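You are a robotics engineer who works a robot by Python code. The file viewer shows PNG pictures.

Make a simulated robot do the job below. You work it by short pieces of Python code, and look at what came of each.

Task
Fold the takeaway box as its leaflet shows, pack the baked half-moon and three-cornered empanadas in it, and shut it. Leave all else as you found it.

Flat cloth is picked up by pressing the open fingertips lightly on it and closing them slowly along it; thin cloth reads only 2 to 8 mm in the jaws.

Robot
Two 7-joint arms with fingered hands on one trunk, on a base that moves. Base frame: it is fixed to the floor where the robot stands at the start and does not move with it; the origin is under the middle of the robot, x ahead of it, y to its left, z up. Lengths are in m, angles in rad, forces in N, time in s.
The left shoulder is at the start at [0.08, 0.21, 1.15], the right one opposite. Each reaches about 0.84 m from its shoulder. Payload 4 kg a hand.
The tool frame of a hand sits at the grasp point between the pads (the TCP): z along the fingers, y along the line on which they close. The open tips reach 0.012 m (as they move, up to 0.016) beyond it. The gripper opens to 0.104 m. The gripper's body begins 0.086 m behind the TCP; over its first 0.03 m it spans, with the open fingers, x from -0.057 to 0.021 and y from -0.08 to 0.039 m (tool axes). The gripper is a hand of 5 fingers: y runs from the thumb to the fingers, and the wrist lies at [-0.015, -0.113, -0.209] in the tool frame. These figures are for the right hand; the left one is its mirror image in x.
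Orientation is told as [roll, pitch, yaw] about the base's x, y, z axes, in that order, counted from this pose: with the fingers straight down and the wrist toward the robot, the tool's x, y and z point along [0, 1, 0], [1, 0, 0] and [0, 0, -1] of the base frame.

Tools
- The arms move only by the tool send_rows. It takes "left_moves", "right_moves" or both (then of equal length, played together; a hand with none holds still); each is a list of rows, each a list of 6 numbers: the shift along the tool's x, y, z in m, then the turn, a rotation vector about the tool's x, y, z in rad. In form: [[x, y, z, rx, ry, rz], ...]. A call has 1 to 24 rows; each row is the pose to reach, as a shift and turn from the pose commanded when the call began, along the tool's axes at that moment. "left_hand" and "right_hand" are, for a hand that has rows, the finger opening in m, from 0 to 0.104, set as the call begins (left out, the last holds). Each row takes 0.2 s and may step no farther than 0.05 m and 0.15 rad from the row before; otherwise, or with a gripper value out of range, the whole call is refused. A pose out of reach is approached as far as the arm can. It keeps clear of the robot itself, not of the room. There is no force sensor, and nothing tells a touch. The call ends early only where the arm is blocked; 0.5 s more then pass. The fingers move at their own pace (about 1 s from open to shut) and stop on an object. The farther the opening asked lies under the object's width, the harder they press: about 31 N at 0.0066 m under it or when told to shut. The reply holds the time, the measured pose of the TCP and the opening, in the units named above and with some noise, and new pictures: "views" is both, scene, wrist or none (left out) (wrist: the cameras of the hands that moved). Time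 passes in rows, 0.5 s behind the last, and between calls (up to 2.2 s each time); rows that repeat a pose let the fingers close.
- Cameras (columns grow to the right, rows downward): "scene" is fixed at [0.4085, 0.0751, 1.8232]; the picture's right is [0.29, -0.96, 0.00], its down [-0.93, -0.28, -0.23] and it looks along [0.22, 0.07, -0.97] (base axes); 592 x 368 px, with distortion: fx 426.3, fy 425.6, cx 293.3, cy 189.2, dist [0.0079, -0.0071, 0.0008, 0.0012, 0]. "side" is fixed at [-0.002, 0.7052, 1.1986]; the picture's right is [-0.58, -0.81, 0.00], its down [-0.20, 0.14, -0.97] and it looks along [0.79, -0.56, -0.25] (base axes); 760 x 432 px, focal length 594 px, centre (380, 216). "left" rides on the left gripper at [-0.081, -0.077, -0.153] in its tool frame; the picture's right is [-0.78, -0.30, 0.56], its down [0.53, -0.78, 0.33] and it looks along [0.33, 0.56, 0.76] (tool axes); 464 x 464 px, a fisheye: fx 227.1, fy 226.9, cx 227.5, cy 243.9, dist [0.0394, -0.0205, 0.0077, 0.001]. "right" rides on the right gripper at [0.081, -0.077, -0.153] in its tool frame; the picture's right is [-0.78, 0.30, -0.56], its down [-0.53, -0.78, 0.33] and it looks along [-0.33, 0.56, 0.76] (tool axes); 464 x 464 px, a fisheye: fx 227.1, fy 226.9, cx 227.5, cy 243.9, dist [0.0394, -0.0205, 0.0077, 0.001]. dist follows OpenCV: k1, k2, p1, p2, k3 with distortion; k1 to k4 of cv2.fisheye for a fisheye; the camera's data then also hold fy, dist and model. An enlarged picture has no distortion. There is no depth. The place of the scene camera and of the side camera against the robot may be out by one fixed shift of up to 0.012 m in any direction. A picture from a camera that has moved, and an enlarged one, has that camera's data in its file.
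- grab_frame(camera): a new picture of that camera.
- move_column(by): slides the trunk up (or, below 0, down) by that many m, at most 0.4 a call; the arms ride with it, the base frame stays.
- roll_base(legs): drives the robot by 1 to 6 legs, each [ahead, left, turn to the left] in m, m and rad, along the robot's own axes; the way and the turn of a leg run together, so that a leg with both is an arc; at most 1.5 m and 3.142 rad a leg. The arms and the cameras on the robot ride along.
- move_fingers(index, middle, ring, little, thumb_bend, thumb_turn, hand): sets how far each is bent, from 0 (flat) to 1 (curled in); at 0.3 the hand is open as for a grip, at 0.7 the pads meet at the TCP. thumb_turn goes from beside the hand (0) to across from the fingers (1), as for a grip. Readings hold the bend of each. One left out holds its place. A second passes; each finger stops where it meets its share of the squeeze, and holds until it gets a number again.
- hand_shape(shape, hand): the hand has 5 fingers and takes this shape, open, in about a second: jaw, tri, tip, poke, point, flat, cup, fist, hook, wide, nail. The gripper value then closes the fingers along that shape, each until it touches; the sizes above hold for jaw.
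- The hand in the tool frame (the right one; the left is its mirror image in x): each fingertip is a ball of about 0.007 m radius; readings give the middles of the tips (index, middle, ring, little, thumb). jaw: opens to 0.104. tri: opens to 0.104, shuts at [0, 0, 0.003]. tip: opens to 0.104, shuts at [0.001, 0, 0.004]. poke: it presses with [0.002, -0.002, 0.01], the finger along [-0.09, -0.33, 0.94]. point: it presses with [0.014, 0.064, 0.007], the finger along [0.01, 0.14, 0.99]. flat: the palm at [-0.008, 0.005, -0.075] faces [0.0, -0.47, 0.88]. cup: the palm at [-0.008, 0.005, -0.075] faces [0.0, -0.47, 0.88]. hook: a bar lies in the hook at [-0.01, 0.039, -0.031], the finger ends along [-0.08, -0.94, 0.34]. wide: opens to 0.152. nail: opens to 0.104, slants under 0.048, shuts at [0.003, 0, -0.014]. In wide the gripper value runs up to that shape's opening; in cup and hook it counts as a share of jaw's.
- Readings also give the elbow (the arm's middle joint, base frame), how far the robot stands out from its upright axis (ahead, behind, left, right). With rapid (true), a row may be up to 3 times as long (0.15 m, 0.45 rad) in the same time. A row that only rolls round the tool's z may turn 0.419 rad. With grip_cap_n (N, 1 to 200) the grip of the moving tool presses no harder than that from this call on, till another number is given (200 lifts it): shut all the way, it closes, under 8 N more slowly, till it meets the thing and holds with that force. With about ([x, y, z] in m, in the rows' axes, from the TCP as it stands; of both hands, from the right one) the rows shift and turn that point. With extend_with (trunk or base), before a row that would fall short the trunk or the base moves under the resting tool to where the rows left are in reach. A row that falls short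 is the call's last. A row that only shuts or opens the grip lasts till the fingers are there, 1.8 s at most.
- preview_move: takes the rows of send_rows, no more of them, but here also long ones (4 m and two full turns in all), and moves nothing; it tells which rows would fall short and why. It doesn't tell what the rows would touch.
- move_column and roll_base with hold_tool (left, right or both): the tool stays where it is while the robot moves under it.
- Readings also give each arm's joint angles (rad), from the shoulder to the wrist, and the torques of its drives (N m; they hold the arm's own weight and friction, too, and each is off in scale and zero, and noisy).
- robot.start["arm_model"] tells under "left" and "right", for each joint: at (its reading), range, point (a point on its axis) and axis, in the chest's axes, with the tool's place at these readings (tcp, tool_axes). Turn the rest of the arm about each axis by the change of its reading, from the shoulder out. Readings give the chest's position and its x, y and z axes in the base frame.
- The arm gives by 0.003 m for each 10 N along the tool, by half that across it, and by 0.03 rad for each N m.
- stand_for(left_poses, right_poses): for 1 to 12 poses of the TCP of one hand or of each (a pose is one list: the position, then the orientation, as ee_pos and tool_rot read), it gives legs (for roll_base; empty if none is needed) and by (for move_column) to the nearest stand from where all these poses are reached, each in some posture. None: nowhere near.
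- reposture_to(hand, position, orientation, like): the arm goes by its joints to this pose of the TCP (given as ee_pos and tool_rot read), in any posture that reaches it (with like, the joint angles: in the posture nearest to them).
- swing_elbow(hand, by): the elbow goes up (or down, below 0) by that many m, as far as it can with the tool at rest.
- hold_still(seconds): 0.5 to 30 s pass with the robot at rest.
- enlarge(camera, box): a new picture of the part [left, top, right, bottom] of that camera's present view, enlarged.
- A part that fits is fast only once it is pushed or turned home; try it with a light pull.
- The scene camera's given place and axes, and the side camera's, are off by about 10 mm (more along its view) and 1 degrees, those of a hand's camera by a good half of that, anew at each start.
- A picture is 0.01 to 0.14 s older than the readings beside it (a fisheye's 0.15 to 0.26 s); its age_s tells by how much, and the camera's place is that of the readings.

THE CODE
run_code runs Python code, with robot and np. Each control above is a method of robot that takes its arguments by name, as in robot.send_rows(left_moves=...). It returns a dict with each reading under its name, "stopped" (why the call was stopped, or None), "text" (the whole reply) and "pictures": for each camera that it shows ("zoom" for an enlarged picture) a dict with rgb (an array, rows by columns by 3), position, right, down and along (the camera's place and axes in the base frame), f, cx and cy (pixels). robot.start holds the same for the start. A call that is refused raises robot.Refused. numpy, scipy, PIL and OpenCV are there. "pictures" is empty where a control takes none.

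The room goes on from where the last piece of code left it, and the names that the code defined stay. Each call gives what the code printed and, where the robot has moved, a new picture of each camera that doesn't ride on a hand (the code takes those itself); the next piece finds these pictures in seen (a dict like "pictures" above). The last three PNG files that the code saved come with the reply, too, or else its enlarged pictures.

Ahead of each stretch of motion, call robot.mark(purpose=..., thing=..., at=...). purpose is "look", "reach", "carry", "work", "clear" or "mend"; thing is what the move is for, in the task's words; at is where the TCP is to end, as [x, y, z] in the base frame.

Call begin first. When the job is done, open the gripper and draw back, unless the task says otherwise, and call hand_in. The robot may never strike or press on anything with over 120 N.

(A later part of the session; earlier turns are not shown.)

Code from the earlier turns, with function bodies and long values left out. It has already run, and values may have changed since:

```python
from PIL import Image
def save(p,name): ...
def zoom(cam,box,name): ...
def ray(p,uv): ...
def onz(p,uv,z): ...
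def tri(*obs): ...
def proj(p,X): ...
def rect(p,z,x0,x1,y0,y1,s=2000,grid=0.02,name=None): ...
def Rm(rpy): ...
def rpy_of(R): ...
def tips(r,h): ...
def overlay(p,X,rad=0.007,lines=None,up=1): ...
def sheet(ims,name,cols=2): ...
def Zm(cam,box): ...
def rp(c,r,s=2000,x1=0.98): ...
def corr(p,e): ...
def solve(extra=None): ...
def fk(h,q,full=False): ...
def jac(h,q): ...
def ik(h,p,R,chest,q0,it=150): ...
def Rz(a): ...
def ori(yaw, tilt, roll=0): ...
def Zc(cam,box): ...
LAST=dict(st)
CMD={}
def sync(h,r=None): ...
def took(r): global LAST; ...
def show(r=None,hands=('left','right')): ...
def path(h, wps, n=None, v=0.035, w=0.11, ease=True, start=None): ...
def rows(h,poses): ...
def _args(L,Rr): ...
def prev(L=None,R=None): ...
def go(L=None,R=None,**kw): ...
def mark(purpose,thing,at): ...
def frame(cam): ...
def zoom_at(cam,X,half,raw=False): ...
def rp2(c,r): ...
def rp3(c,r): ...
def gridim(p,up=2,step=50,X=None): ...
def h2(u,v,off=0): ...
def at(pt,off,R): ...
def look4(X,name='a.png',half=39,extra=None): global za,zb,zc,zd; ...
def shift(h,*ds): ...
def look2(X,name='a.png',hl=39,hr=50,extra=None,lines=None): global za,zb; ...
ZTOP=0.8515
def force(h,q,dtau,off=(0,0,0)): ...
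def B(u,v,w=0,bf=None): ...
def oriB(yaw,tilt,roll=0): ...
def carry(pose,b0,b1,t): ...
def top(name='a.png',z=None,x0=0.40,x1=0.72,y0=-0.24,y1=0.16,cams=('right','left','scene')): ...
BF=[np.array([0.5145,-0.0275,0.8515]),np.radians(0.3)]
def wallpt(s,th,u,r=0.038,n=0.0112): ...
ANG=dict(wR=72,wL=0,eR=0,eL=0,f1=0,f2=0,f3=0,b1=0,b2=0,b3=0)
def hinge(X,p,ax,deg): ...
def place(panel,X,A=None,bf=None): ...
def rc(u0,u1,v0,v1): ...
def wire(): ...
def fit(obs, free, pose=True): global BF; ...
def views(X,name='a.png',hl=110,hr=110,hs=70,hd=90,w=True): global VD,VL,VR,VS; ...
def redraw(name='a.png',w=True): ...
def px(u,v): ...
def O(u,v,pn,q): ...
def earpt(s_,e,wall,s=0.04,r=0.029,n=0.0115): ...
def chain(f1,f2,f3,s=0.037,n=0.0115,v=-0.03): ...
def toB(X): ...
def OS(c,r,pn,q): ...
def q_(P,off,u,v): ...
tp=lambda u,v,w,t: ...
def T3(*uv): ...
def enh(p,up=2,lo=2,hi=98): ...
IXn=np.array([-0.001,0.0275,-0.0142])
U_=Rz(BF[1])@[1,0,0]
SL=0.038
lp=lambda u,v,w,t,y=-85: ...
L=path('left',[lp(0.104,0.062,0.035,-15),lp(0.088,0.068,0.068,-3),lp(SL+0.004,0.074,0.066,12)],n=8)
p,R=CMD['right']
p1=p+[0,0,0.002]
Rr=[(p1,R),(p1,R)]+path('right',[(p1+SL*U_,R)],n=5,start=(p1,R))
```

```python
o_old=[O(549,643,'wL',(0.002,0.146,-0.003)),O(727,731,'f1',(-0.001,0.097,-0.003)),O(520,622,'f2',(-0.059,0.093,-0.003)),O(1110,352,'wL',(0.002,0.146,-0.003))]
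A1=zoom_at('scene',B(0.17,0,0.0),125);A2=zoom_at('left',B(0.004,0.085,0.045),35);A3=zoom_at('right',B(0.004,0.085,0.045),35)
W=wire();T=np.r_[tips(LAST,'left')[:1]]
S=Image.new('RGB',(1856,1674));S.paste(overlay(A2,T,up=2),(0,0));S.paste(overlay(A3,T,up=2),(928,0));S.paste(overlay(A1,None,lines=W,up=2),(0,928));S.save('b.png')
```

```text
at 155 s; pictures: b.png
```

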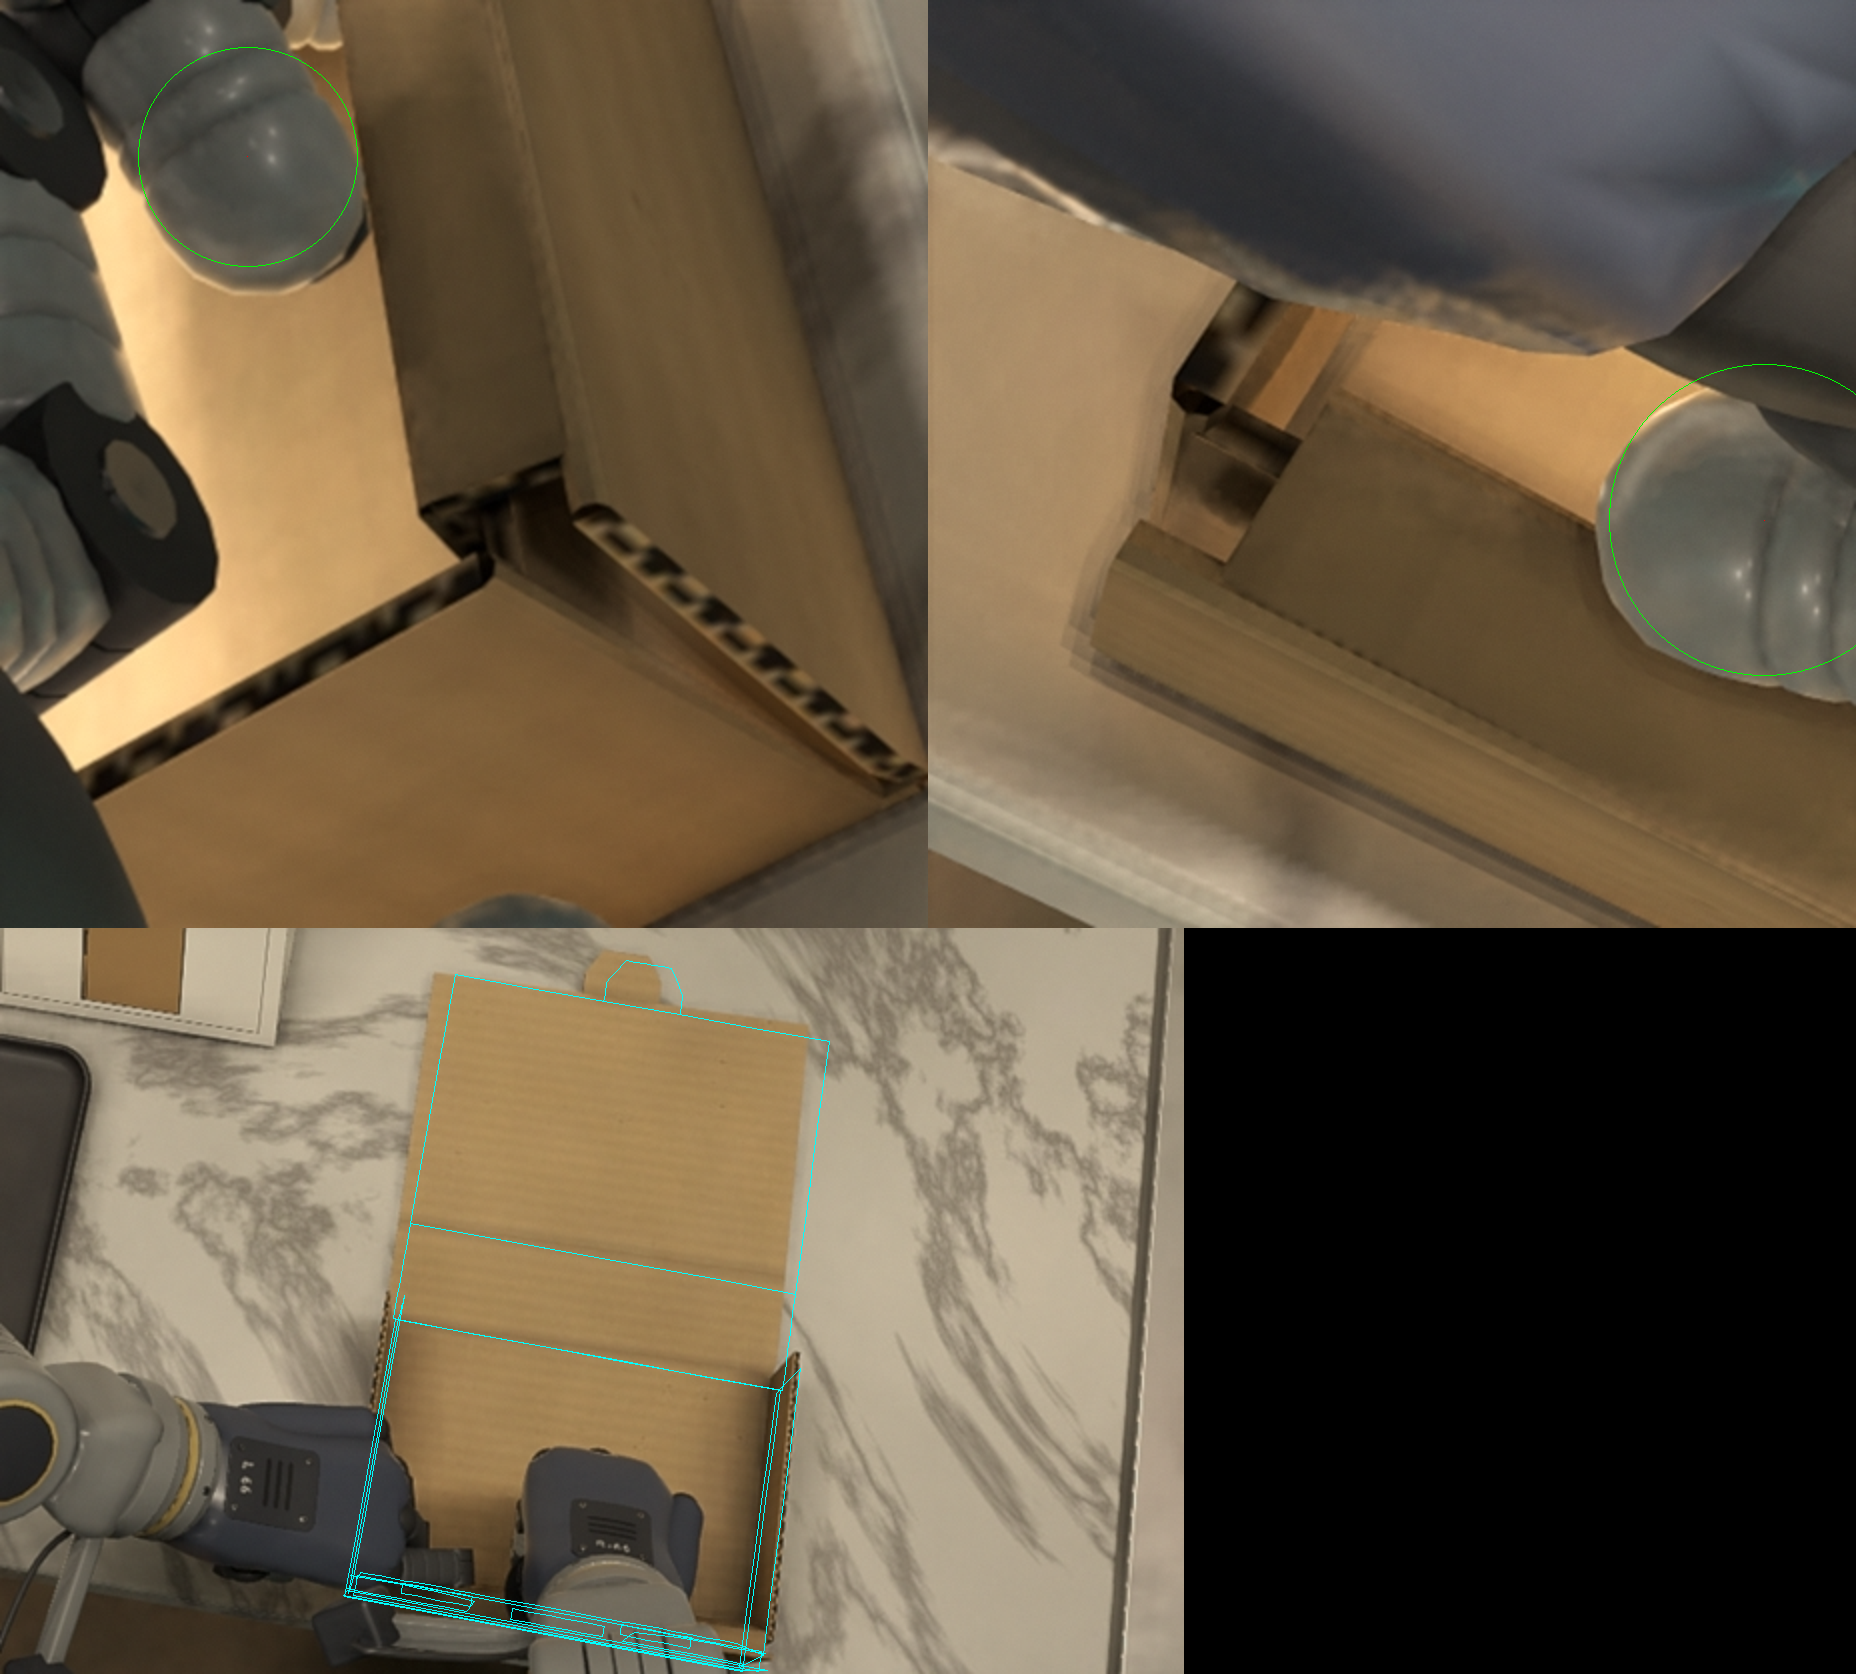

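```python
def q2(P,off,u,v): return (P,((u-off[0]+.5)/2-.5,(v-off[1]+.5)/2-.5))
oA,oB,oC=(0,0),(928,0),(0,928)
obs=[(*q2(A1,oC,434,973),'b2',(0.331,0.098,0)),(*q2(A1,oC,808,1026),'b2',(0.331,-0.098,0)),(*q2(A1,oC,797,1352),'wR',(0.14,-0.146,-0.001)),(*q2(A1,oC,387,1292),'wL',(0.14,0.146,-0.001)),(*q2(A1,oC,770,1642),'wR',(0.002,-0.146,-0.001)),
(*q2(A2,oA,480,555),'wL',(0.002,0.146,0)),(*q2(A3,oB,1223,402),'wL',(0.002,0.146,0)),(*q2(A2,oA,575,518),'f1',(-0.0495,0.097,0)),(*q2(A3,oB,1141,520),'f1',(-0.0495,0.097,0))]
fit(obs,['f1','wL','wR'])
X=tri(q2(A2,oA,420,512),q2(A3,oB,1340,388)); print('rim rear',toB(X[0]).round(4),X[1])
X=tri(q2(A2,oA,562,455),q2(A3,oB,1225,563)); print('rim front',toB(X[0]).round(4),X[1])
X=tri(q2(A2,oA,252,180),q2(A3,oB,1752,532)); print('tip vis',toB(X[0]).round(4),X[1])
print(toB(tips(LAST,'right')).round(4)); print(toB(tips(LAST,'left')).round(4))
```

```text
BF [ 0.5735 -0.037   0.8515] 8.37 {'f1': np.float64(83.6), 'wL': np.float64(87.3), 'wR': np.float64(91.4)} res mm [0.3 0.5 0.5 2.  0.7 0.8 1.3 0.6 0.5]
rim rear [0.0049 0.0927 0.0491] [0.0005778408225956678, 0.0005778408225956844]
rim front [-0.0049  0.0929  0.0474] [0.00043879004863570353, 0.0004387900486355804]
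tip vis [0.0038 0.0746 0.0643] [0.0006458322572921051, 0.0006458322572921624]
[[ 0.0164  0.0167  0.0239]
 [ 0.017   0.0003  0.0223]
 [ 0.0178 -0.0168  0.0258]
 [ 0.0293 -0.0331  0.0371]
 [-0.0115  0.0099  0.0263]]
[[0.0034 0.0744 0.0659]
 [0.0114 0.1131 0.0913]
 [0.0273 0.1185 0.0986]
 [0.038  0.1221 0.1047]
 [0.0008 0.1318 0.055 ]]
at 155 s; pictures: none, as the robot has not moved
```

```python
U_=Rz(BF[1])@[1,0,0]; V_=Rz(BF[1])@[0,1,0]
pl,Rl=CMD['left']; p,R=CMD['right']; print(toB(p))
L=[(pl+[0,0,-0.008]+0.0005*U_,Rl),(pl+[0,0,-0.013]+0.0008*U_,Rl),(pl+[0,0,-0.0135]+0.002*U_,Rl)]
pr=B(0.0152,toB(p)[1]+0.001,0.027)
Rr=[(p,R),(p,R),(pr,oriB(0,-7))]
mark('work','takeaway box: top of the inner wall down, tabs into their slots',L[-1][0])
r=go(L,Rr); show()
r=go(None,[Rr[-1]],right_hand=0.0,grip_cap_n=22)
show()
print(toB(tips(LAST,'right')).round(4)); print(toB(tips(LAST,'left')).round(4))
A2=zoom_at('left',B(0.004,0.085,0.035),40);A3=zoom_at('right',B(0.004,0.085,0.045),35);A1=zoom_at('scene',B(0.01,-0.08,0.02),22)
S=Image.new('RGB',(1856,1674));S.paste(overlay(A2,None,up=2),(0,0));S.paste(overlay(A3,None,up=2),(928,0));S.paste(overlay(A1,None,up=2),(0,928));S.save('b.png')
```

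```text
[0.013  0.0087 0.0275]
left pos [0.5636 0.0623 0.8893] dev mm [-1.  -0.5  4.9] drot [-0.009  0.001  0.001] w 0.0443 nail
   q [0.981, 0.319, -1.143, 1.791, 1.073, -1.485, -1.028] tau [-0.56, 4.66, 0.05, 1.73, -0.97, -0.32, -0.23] elbow [0.2824, 0.2948, 0.9531]
   tips [[-0.0009, 0.0291, -0.0156], [0.0089, -0.0035, -0.0468], [0.025, -0.0066, -0.055], [0.0359, -0.0084, -0.0616], [-0.0006, -0.0298, -0.0152]] bend [0.63, 0.93, 0.95, 0.96, 0.42, 1.0]
right pos [ 0.5861 -0.0236  0.8778] dev mm [-1.   1.7 -0.7] drot [-0.005 -0.006  0.001] w 0.0143 fingers
   q [-1.009, 0.232, 0.51, 1.859, 2.857, 1.552, -2.875] tau [0.79, 6.29, 0.11, 4.58, -0.45, -0.85, -0.14] elbow [0.2682, -0.1616, 0.942]
   tips [[0.0058, 0.0022, 0.0029], [-0.0105, 0.0037, 0.0043], [-0.0276, 0.0047, 0.0006], [-0.0434, 0.0151, -0.0123], [-0.0011, -0.0258, 0.0042]] bend [0.71, 0.71, 0.71, 0.66, 0.58, 1.0]
chest [0.17, 0.0014, 1.238] t 156.4
left pos [0.5648 0.0628 0.8889] dev mm [ 0.2 -0.   4.5] drot [-0.011  0.001  0.003] w 0.0433 nail
   q [0.979, 0.321, -1.141, 1.791, 1.075, -1.484, -1.026] tau [-0.61, 3.96, -0.4, 1.54, -1.06, -0.9, -0.23] elbow [0.2833, 0.2939, 0.9521]
   tips [[-0.0009, 0.0284, -0.0142], [0.0089, -0.0035, -0.0468], [0.025, -0.0066, -0.055], [0.0359, -0.0084, -0.0616], [-0.0006, -0.0298, -0.0152]] bend [0.63, 0.93, 0.95, 0.96, 0.42, 1.0]
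right pos [ 0.5848 -0.0235  0.8781] dev mm [-2.3  1.8 -0.4] drot [-0.004 -0.008  0.006] w 0.0046 jaw
   q [-1.011, 0.229, 0.51, 1.859, 2.861, 1.548, -2.876] tau [1.01, 6.5, 0.18, 5.32, -0.45, -1.26, 0.02] elbow [0.2682, -0.1616, 0.942]
   tips [[0.0036, 0.0011, 0.0022], [-0.0098, 0.0013, 0.0035], [-0.028, 0.0012, 0.0013], [-0.0424, 0.0022, -0.0118], [-0.001, -0.0196, 0.0027]] bend [0.72, 0.71, 0.71, 0.72, 0.62, 1.0]
chest [0.1698, 0.0014, 1.2379] t 157.1
[[ 0.014   0.0153  0.0243]
 [ 0.0141  0.0019  0.023 ]
 [ 0.0144 -0.0163  0.0253]
 [ 0.017  -0.0306  0.0383]
 [-0.0066  0.0106  0.0262]]
[[0.0063 0.0754 0.0575]
 [0.0143 0.1141 0.0823]
 [0.0302 0.1197 0.0896]
 [0.0409 0.1234 0.0956]
 [0.0038 0.1324 0.0457]]
at 157 s; pictures: scene, side, b.png
```

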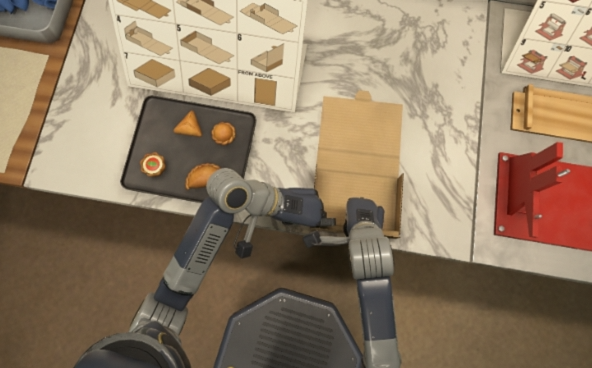

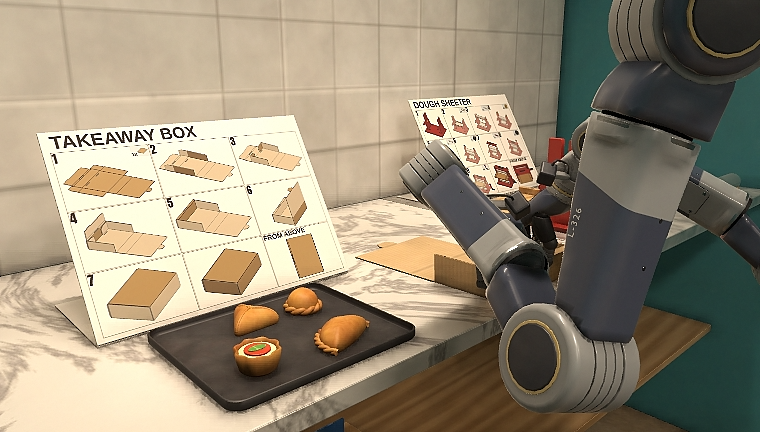

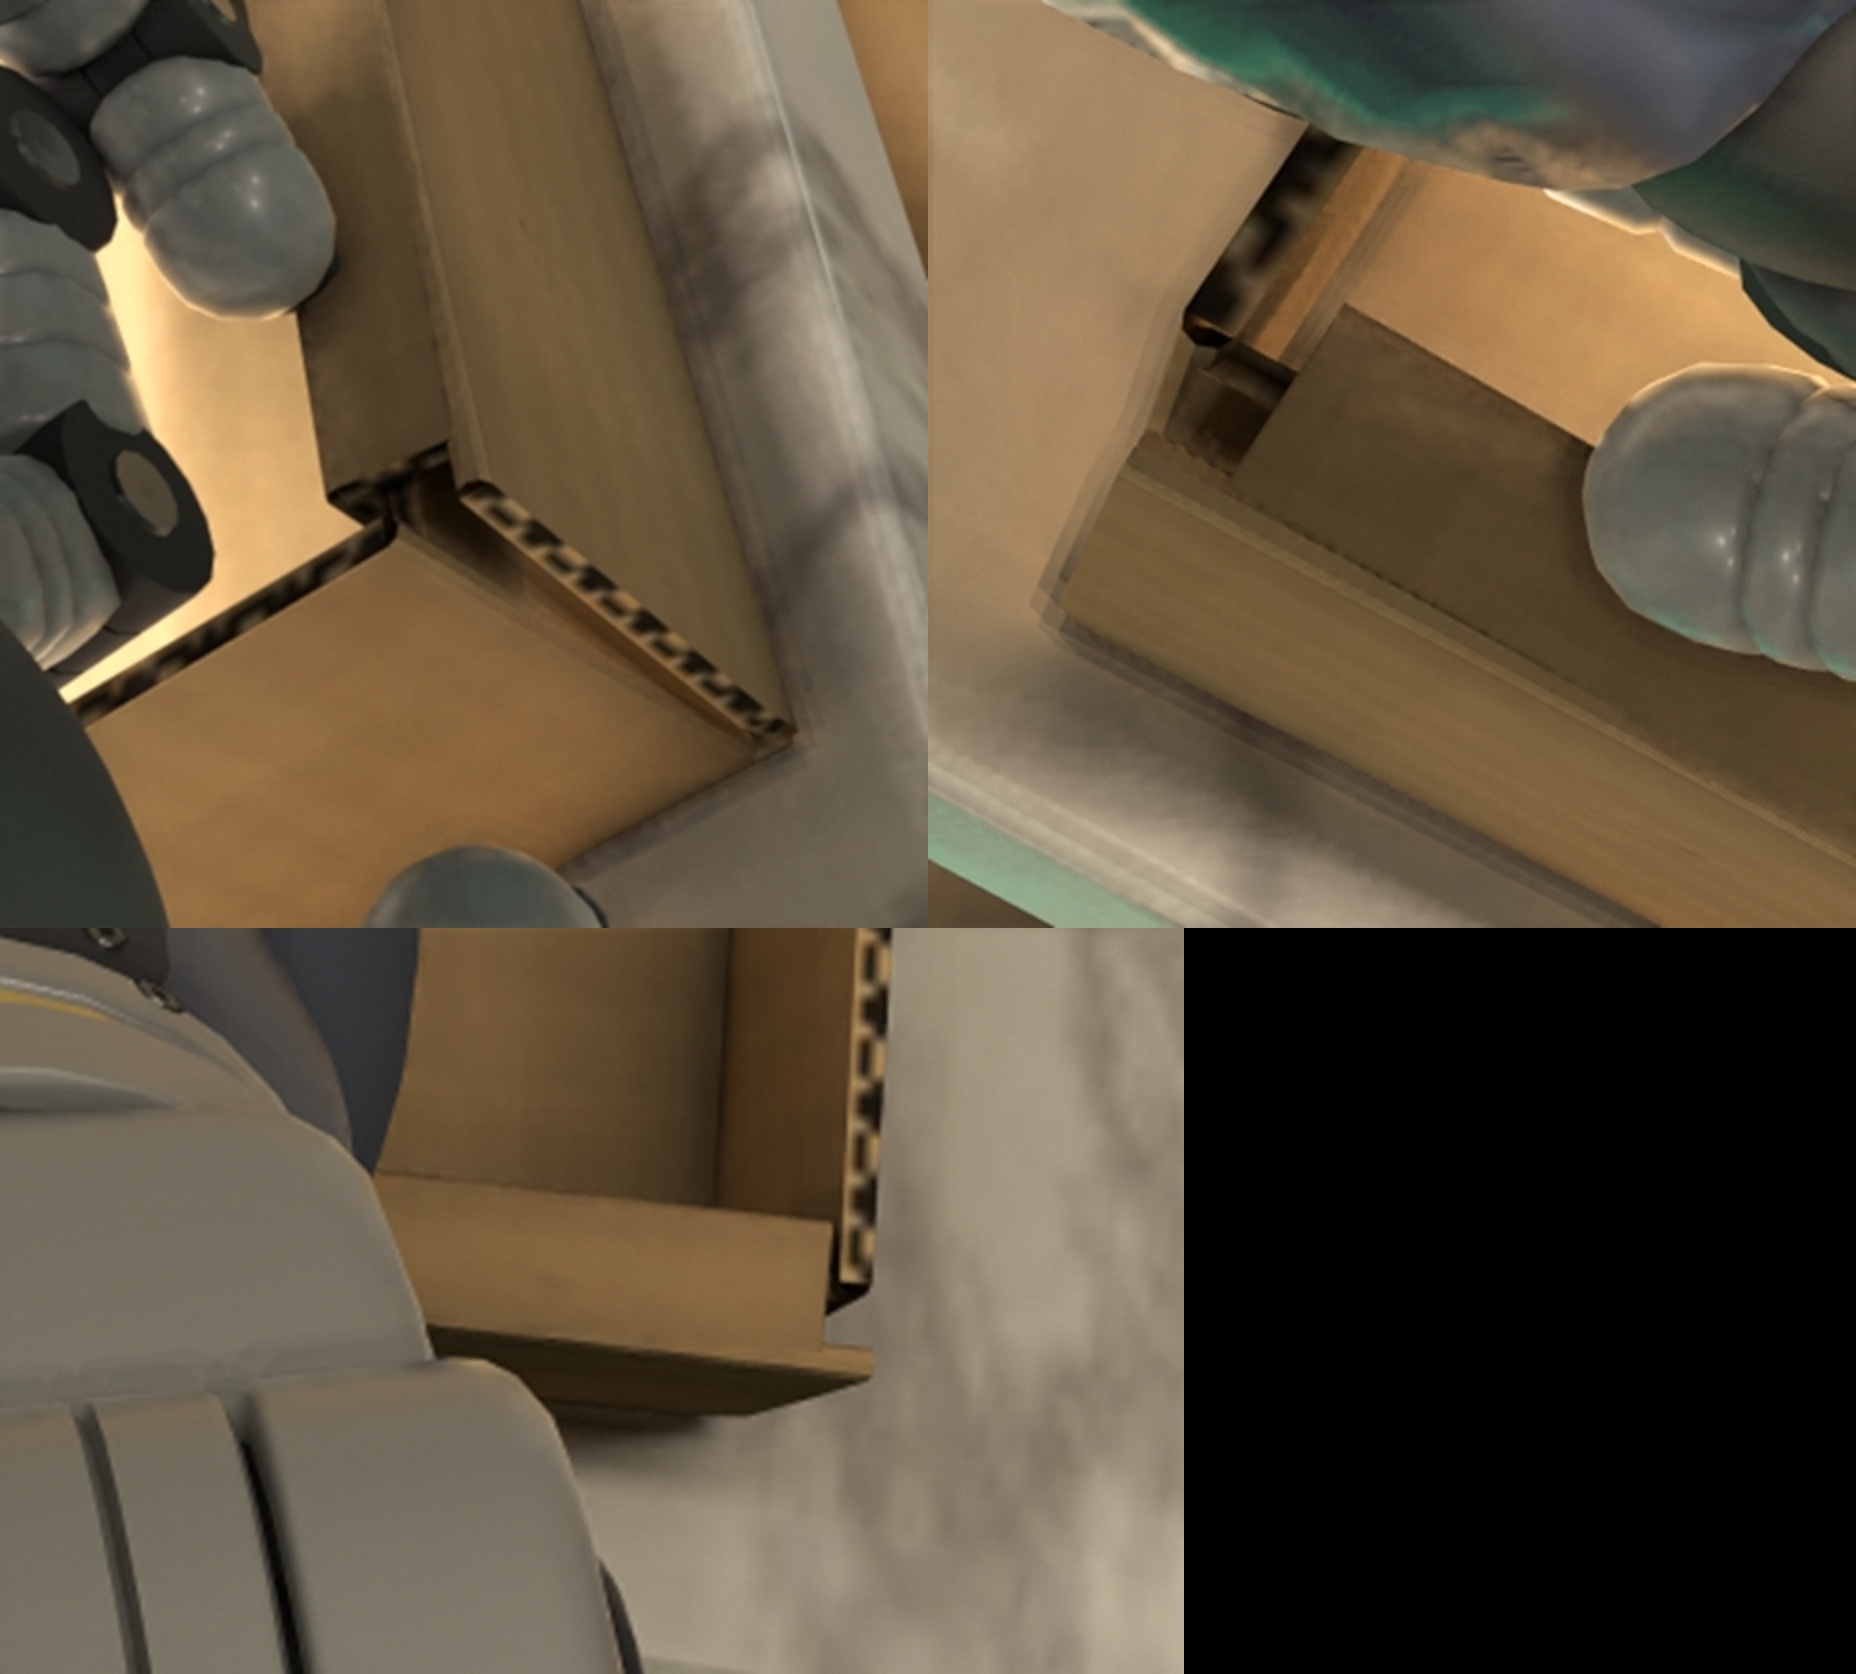

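```python
A4=zoom_at('scene',B(0.17,0,0.0),125)
def rel(X): return toB(X).round(4)
obs=[(*q2(A2,oA,385,520),'wL',(0.002,0.146,0)),(*q2(A3,oB,1232,335),'wL',(0.002,0.146,0)),(*q2(A2,oA,461,492),'f1',(-0.0495,0.097,0)),(*q2(A3,oB,1148,430),'f1',(-0.0495,0.097,0)),(*q2(A1,oC,841,1280),'wR',(0.002,-0.146,0)),(*q2(A1,oC,873,1349),'f1',(-0.0495,-0.097,0))]
fit(obs,['f1'])
for nm,a,b in (('rim rear',(327,497),(1345,305)),('rim front',(447,442),(1235,478)),('wall in',(385,520),(1232,335)),('front in',(461,492),(1148,430))):
    X=tri(q2(A2,oA,*a),q2(A3,oB,*b)); print(nm,rel(X[0]),np.round(X[1],4))
print(toB(tips(LAST,'right')).round(4)); print(toB(tips(LAST,'left')).round(4))
A5=zoom_at('right',B(0.01,0.04,0.03),60);A6=zoom_at('left',B(0.004,0.0,0.035),50)
S=Image.new('RGB',(1856,1674));S.paste(overlay(A6,None,up=2),(0,0));S.paste(overlay(A5,None,up=2),(928,0));S.paste(overlay(A4,None,lines=wire(),up=2),(0,928));S.save('b.png')
```

```text
BF [ 0.5786 -0.0366  0.8515] 10.28 {'f1': np.float64(84.9)} res mm [0.  1.7 1.3 0.2 0.6 0.4]
rim rear [0.0067 0.0927 0.0469] [0.0002 0.0002]
rim front [-0.003   0.0926  0.0453] [0.0002 0.0002]
wall in [0.0029 0.0962 0.0457] [0.0002 0.0002]
front in [-0.0031  0.097   0.045 ] [0.0001 0.0001]
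[[ 0.0094  0.0154  0.0243]
 [ 0.0091  0.002   0.023 ]
 [ 0.0088 -0.0162  0.0253]
 [ 0.0109 -0.0306  0.0383]
 [-0.0113  0.0113  0.0262]]
[[0.0037 0.0757 0.0575]
 [0.013  0.1141 0.0823]
 [0.0291 0.1191 0.0896]
 [0.04   0.1225 0.0956]
 [0.0032 0.1327 0.0457]]
at 157 s; pictures: b.png
```

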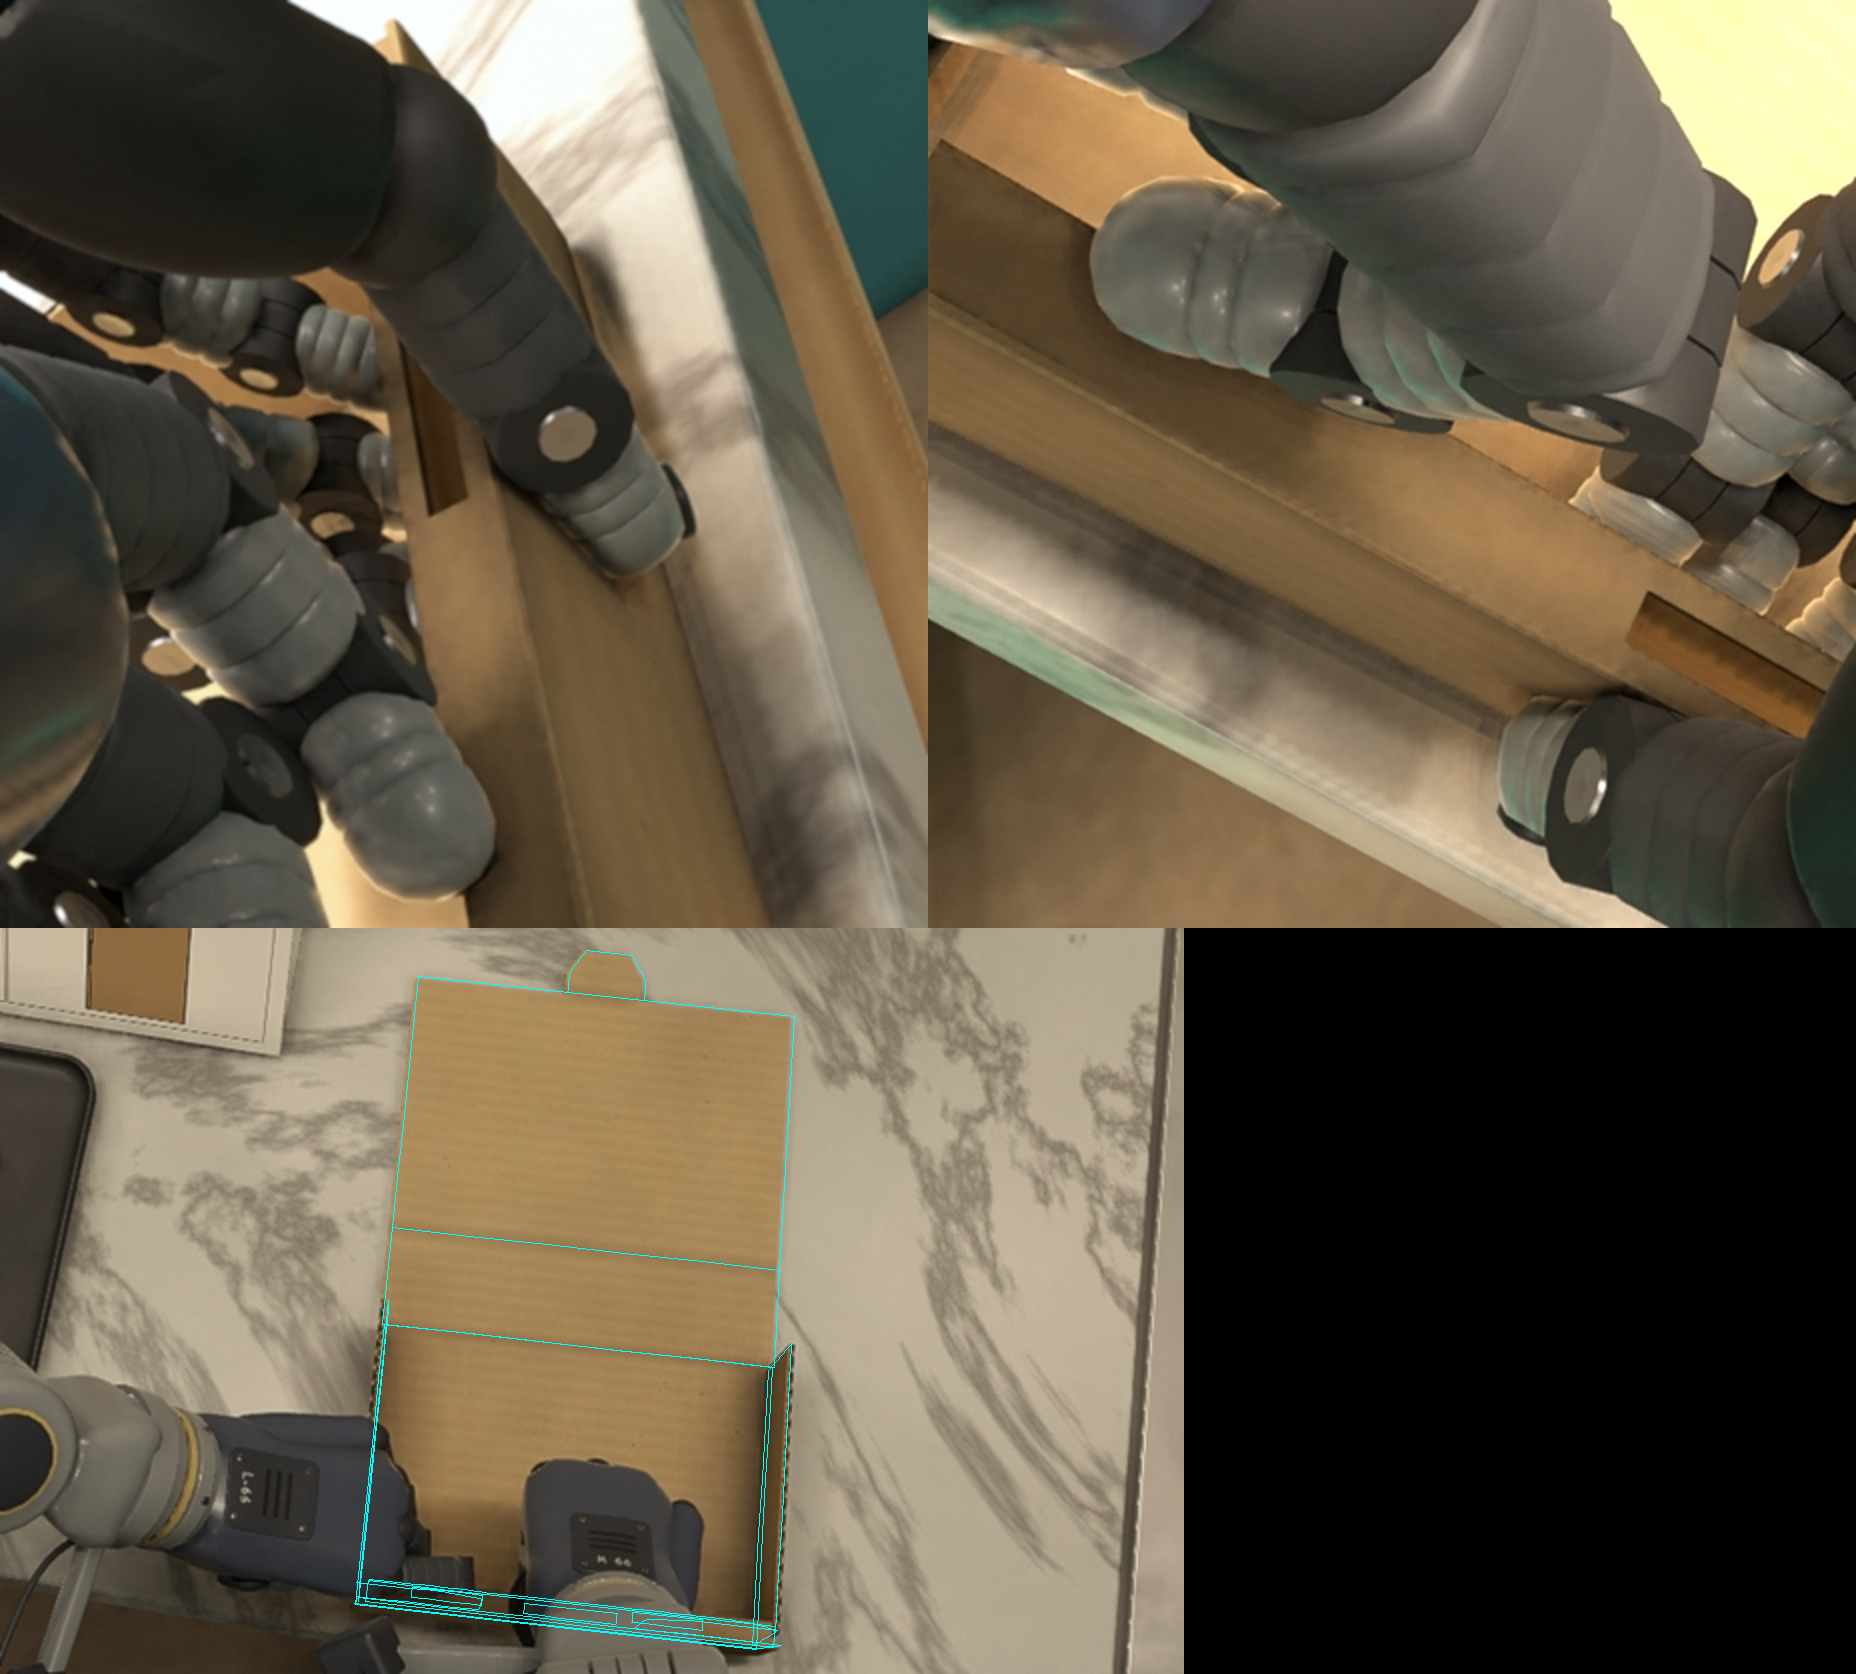

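```python
U_=Rz(BF[1])@[1,0,0]; V_=Rz(BF[1])@[0,1,0]
pl,Rl=CMD['left']; p,R=CMD['right']
L=[(pl+[0,0,-0.003]+0.001*U_,Rl),(pl+[0,0,-0.0065]+0.002*U_,Rl),(pl+[0,0,-0.0065]+0.002*U_,Rl)]
Rr=[(p+[0,0,-0.001],R),(p+[0,0,-0.002],R),(p+[0,0,-0.002],R)]
r=go(L,Rr,grip_cap_n=10); show()
print(toB(tips(LAST,'right')).round(4)); print(toB(tips(LAST,'left')).round(4))
A2=zoom_at('left',B(0.004,0.085,0.035),40);A3=zoom_at('right',B(0.004,0.085,0.045),35);A1=zoom_at('scene',B(0.01,-0.08,0.02),22)
S=Image.new('RGB',(1856,1674));S.paste(overlay(A2,None,up=2),(0,0));S.paste(overlay(A3,None,up=2),(928,0));S.paste(overlay(A1,None,up=2),(0,928));S.save('b.png')
```

```text
left pos [0.5653 0.0626 0.8872] dev mm [-1.3 -0.6  9.3] drot [-0.024 -0.003 -0.002] w 0.0437 nail
   q [0.979, 0.319, -1.138, 1.778, 1.086, -1.477, -1.044] tau [0.36, 3.83, -1.39, -0.44, -2.69, -1.28, -0.34] elbow [0.2833, 0.2939, 0.9521]
   tips [[-0.0011, 0.0281, -0.0147], [0.0089, -0.0035, -0.0468], [0.025, -0.0066, -0.055], [0.0359, -0.0084, -0.0616], [-0.0006, -0.0298, -0.0152]] bend [0.64, 0.93, 0.95, 0.96, 0.42, 1.0]
right pos [ 0.586  -0.0226  0.8778] dev mm [-1.1  2.7  1.3] drot [-0.002 -0.008  0.004] w 0.0027 jaw
   q [-1.007, 0.23, 0.511, 1.855, 2.862, 1.545, -2.876] tau [0.42, 5.68, 0.0, 4.4, -0.46, -0.26, -0.04] elbow [0.2682, -0.1616, 0.942]
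   tips [[0.0048, 0.0013, 0.0021], [-0.0117, 0.002, 0.004], [-0.0284, 0.0015, 0.0002], [-0.042, 0.0019, -0.0131], [-0.0024, -0.0212, 0.0039]] bend [0.71, 0.71, 0.71, 0.72, 0.62, 1.0]
chest [0.1695, 0.0013, 1.238] t 158.4
[[ 0.011   0.0172  0.0241]
 [ 0.011   0.0007  0.0221]
 [ 0.0105 -0.0159  0.026 ]
 [ 0.012  -0.0296  0.0392]
 [-0.0117  0.0107  0.0249]]
[[0.0039 0.0761 0.0565]
 [0.0135 0.1143 0.0804]
 [0.0296 0.1194 0.0876]
 [0.0405 0.1228 0.0936]
 [0.0038 0.1325 0.0436]]
at 158 s; pictures: scene, side, b.png
```

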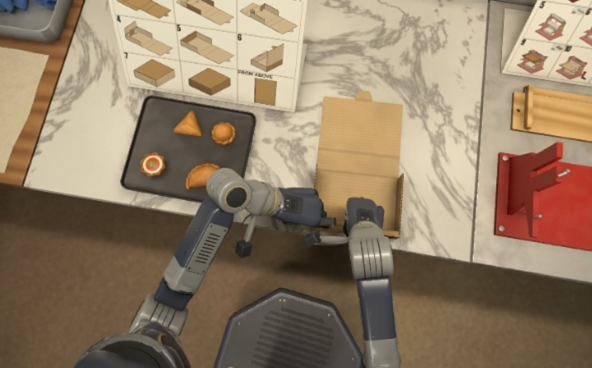

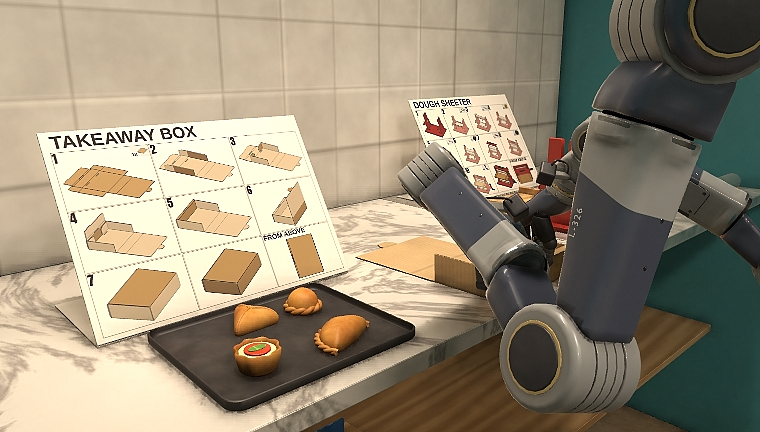

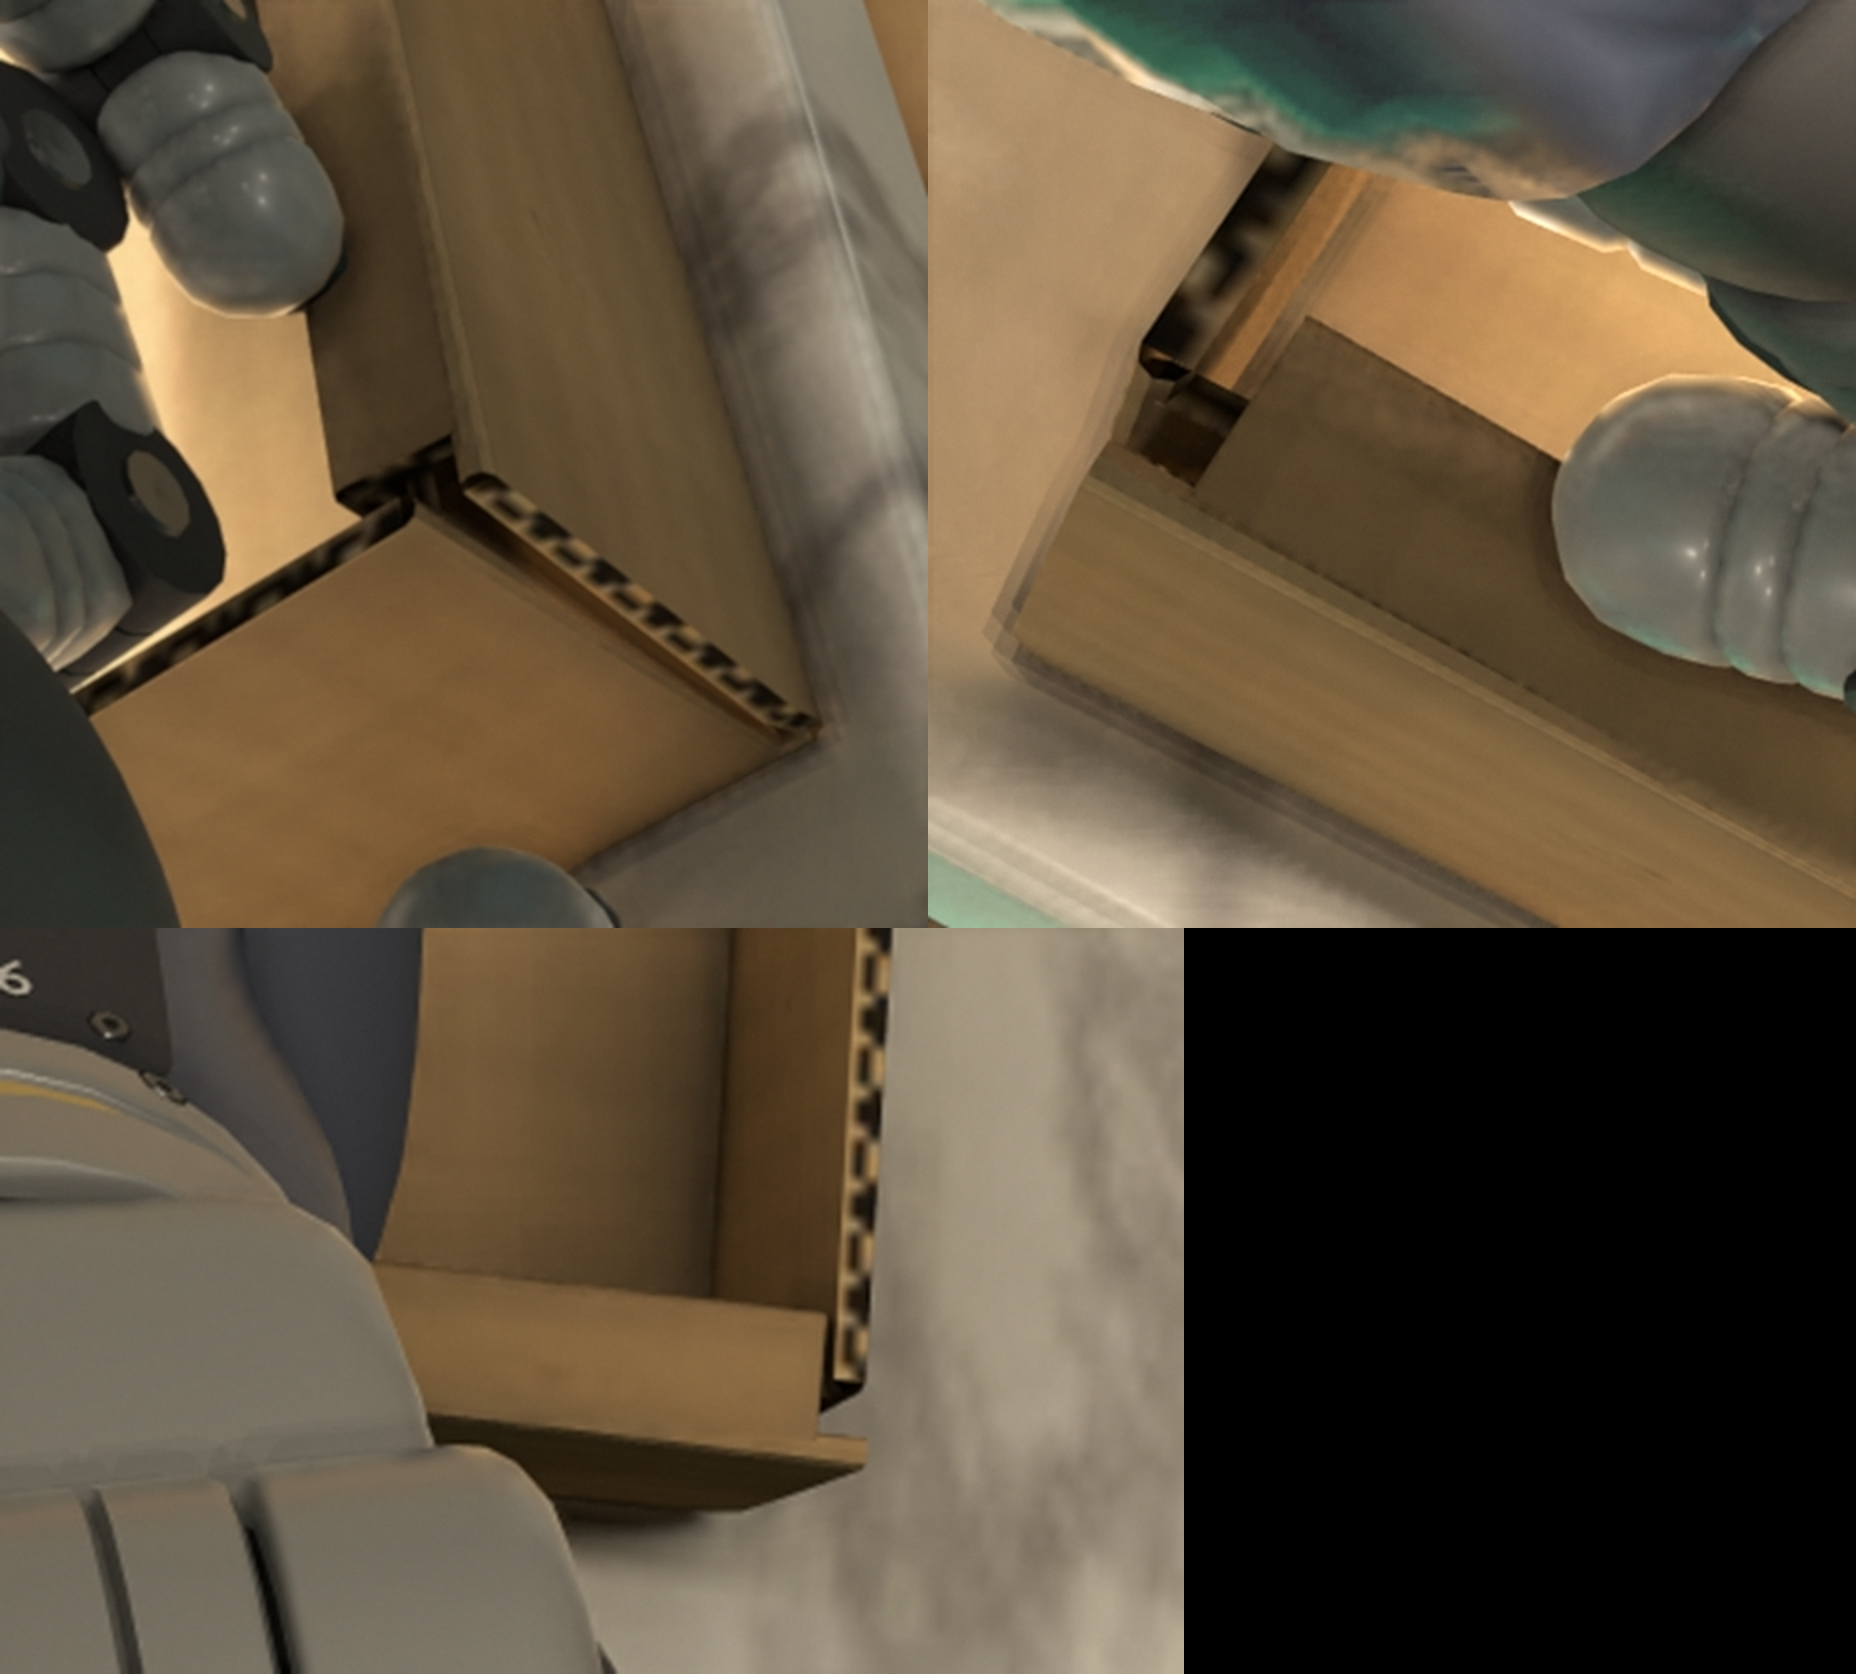

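```python
for nm,a,b in (('rim rear',(335,497),(1307,317)),('rim front',(452,436),(1196,488)),('wall in',(405,496),(1193,368)),('wall out',(413,515),(1142,342)),('front in',(464,485),(1112,440)),('front bottom',(822,730),(1016,640))):
    X=tri(q2(A2,oA,*a),q2(A3,oB,*b)); print(nm,rel(X[0]),np.round(X[1],4))
print(LAST['text'][:400])
for nm,q in (('rim rear R',(826,1313)),('rim front R',(816,1436)),('wall in R',(835,1379)),('front in R',(868,1440))): print(nm,rel(onz(*q2(A1,oC,*q),ZTOP+0.047)))
print('bottom R',rel(onz(*q2(A1,oC,745,1511),ZTOP-0.003)))
```

```text
rim rear [0.0079 0.0932 0.0465] [0.0007 0.0007]
rim front [-0.002   0.0932  0.0456] [0.0006 0.0006]
wall in [0.0026 0.0961 0.0461] [0.0004 0.0004]
wall out [0.0021 0.0986 0.0467] [0.0002 0.0002]
front in [-0.002   0.0974  0.0454] [0.0005 0.0005]
front bottom [-0.0018  0.0972 -0.0036] [0.0004 0.0004]
clock: 158.4
left_ee_pos: [0.5653, 0.0626, 0.8872]
left_tool_rot: [-0.002, -0.233, -1.381]
left_width: 0.0437
left_shape: nail
left_bend: [0.64, 0.93, 0.95, 0.96, 0.42, 1.0]
left_fingertips: [[-0.0011, 0.0281, -0.0147], [0.0089, -0.0035, -0.0468], [0.025, -0.0066, -0.055], [0.0359, -0.0084, -0.0616], [-0.0006, -0.0298, -0.0152]]
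left_joint angles: [0.979, 0.319, -1.138, 1.778, 1.086, -1.477, -1.04
rim rear R [ 0.0068 -0.0926  0.047 ]
rim front R [-0.0034 -0.0924  0.047 ]
wall in R [ 0.0015 -0.0936  0.047 ]
front in R [-0.0032 -0.0966  0.047 ]
bottom R [-0.0029 -0.0988 -0.003 ]
at 158 s; pictures: none, as the robot has not moved
```

```python
pl,Rl=CMD['left']; p,R=CMD['right']
L=[(pl+0.002*U_,Rl),(pl+0.004*U_,Rl),(pl+0.004*U_+[0,0,0.006],Rl)]
L+=path('left',[lp(0.02,0.08,0.075,10,-89),lp(0.13,0.095,0.095,8,-88)],n=6,start=L[-1])
Rr=[(p+0.001*U_,R),(p+0.002*U_,R),(p+0.002*U_+[0,0,0.001],R)]
pv=prev(L,Rr)
mark('work','takeaway box: double wall pressed home',L[1][0])
r=go(L[:3],Rr)
mark('reach','takeaway box: lid',L[-1][0])
r=go(L[3:],None); show()
print(toB(tips(LAST,'right')).round(4))
ANG.update(f1=89,f2=90,f3=90,wL=89,wR=90)
views(B(0.008,0.05,0.025),hl=60,hr=70,hs=40,hd=45,w=False)
```

```text
every row is in reach
left fingertips at the last pose, as now bent (base frame): [[0.689, 0.08, 0.948], [0.691, 0.118, 0.975], [0.706, 0.125, 0.982], [0.716, 0.129, 0.989], [0.677, 0.135, 0.94]]
right fingertips at the last pose, as now bent (base frame): [[0.589, -0.018, 0.875], [0.592, -0.034, 0.873], [0.595, -0.052, 0.876], [0.598, -0.065, 0.889], [0.568, -0.029, 0.877]]
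left pos [0.6845 0.1057 0.9289] dev mm [-0.6  0.8  0.3] drot [-0.004  0.    -0.002] w 0.0425 nail
   q [0.649, 0.792, -0.934, 1.393, 1.306, -1.429, -0.979] tau [-0.16, 9.74, 2.75, 4.99, 0.71, 0.64, -0.09] elbow [0.4024, 0.3464, 1.0186]
   tips [[-0.002, 0.0271, -0.0129], [0.0089, -0.0035, -0.0468], [0.025, -0.0066, -0.055], [0.0359, -0.0084, -0.0616], [-0.0006, -0.0298, -0.0152]] bend [0.63, 0.93, 0.95, 0.96, 0.42, 1.0]
right pos [ 0.5887 -0.0234  0.8787] dev mm [-0.4  1.5  1.2] drot [-0.003 -0.006  0.001] w 0.0032 jaw
   q [-1.005, 0.234, 0.51, 1.857, 2.859, 1.548, -2.88] tau [0.05, 5.35, -0.37, 5.21, -0.24, -0.48, -0.04] elbow [0.2689, -0.1604, 0.9396]
   tips [[0.0046, 0.0024, 0.0034], [-0.0117, 0.002, 0.004], [-0.0278, 0.0005, 0.0002], [-0.042, 0.0019, -0.0131], [-0.0023, -0.0213, 0.0032]] bend [0.71, 0.71, 0.71, 0.72, 0.62, 1.0]
chest [0.1727, 0.002, 1.2379] t 161.1
[[ 0.0145  0.0157  0.0235]
 [ 0.0135 -0.0005  0.023 ]
 [ 0.0119 -0.0166  0.0271]
 [ 0.0144 -0.0308  0.0402]
 [-0.0092  0.0096  0.0265]]
at 161 s; pictures: scene, side, a.png
```

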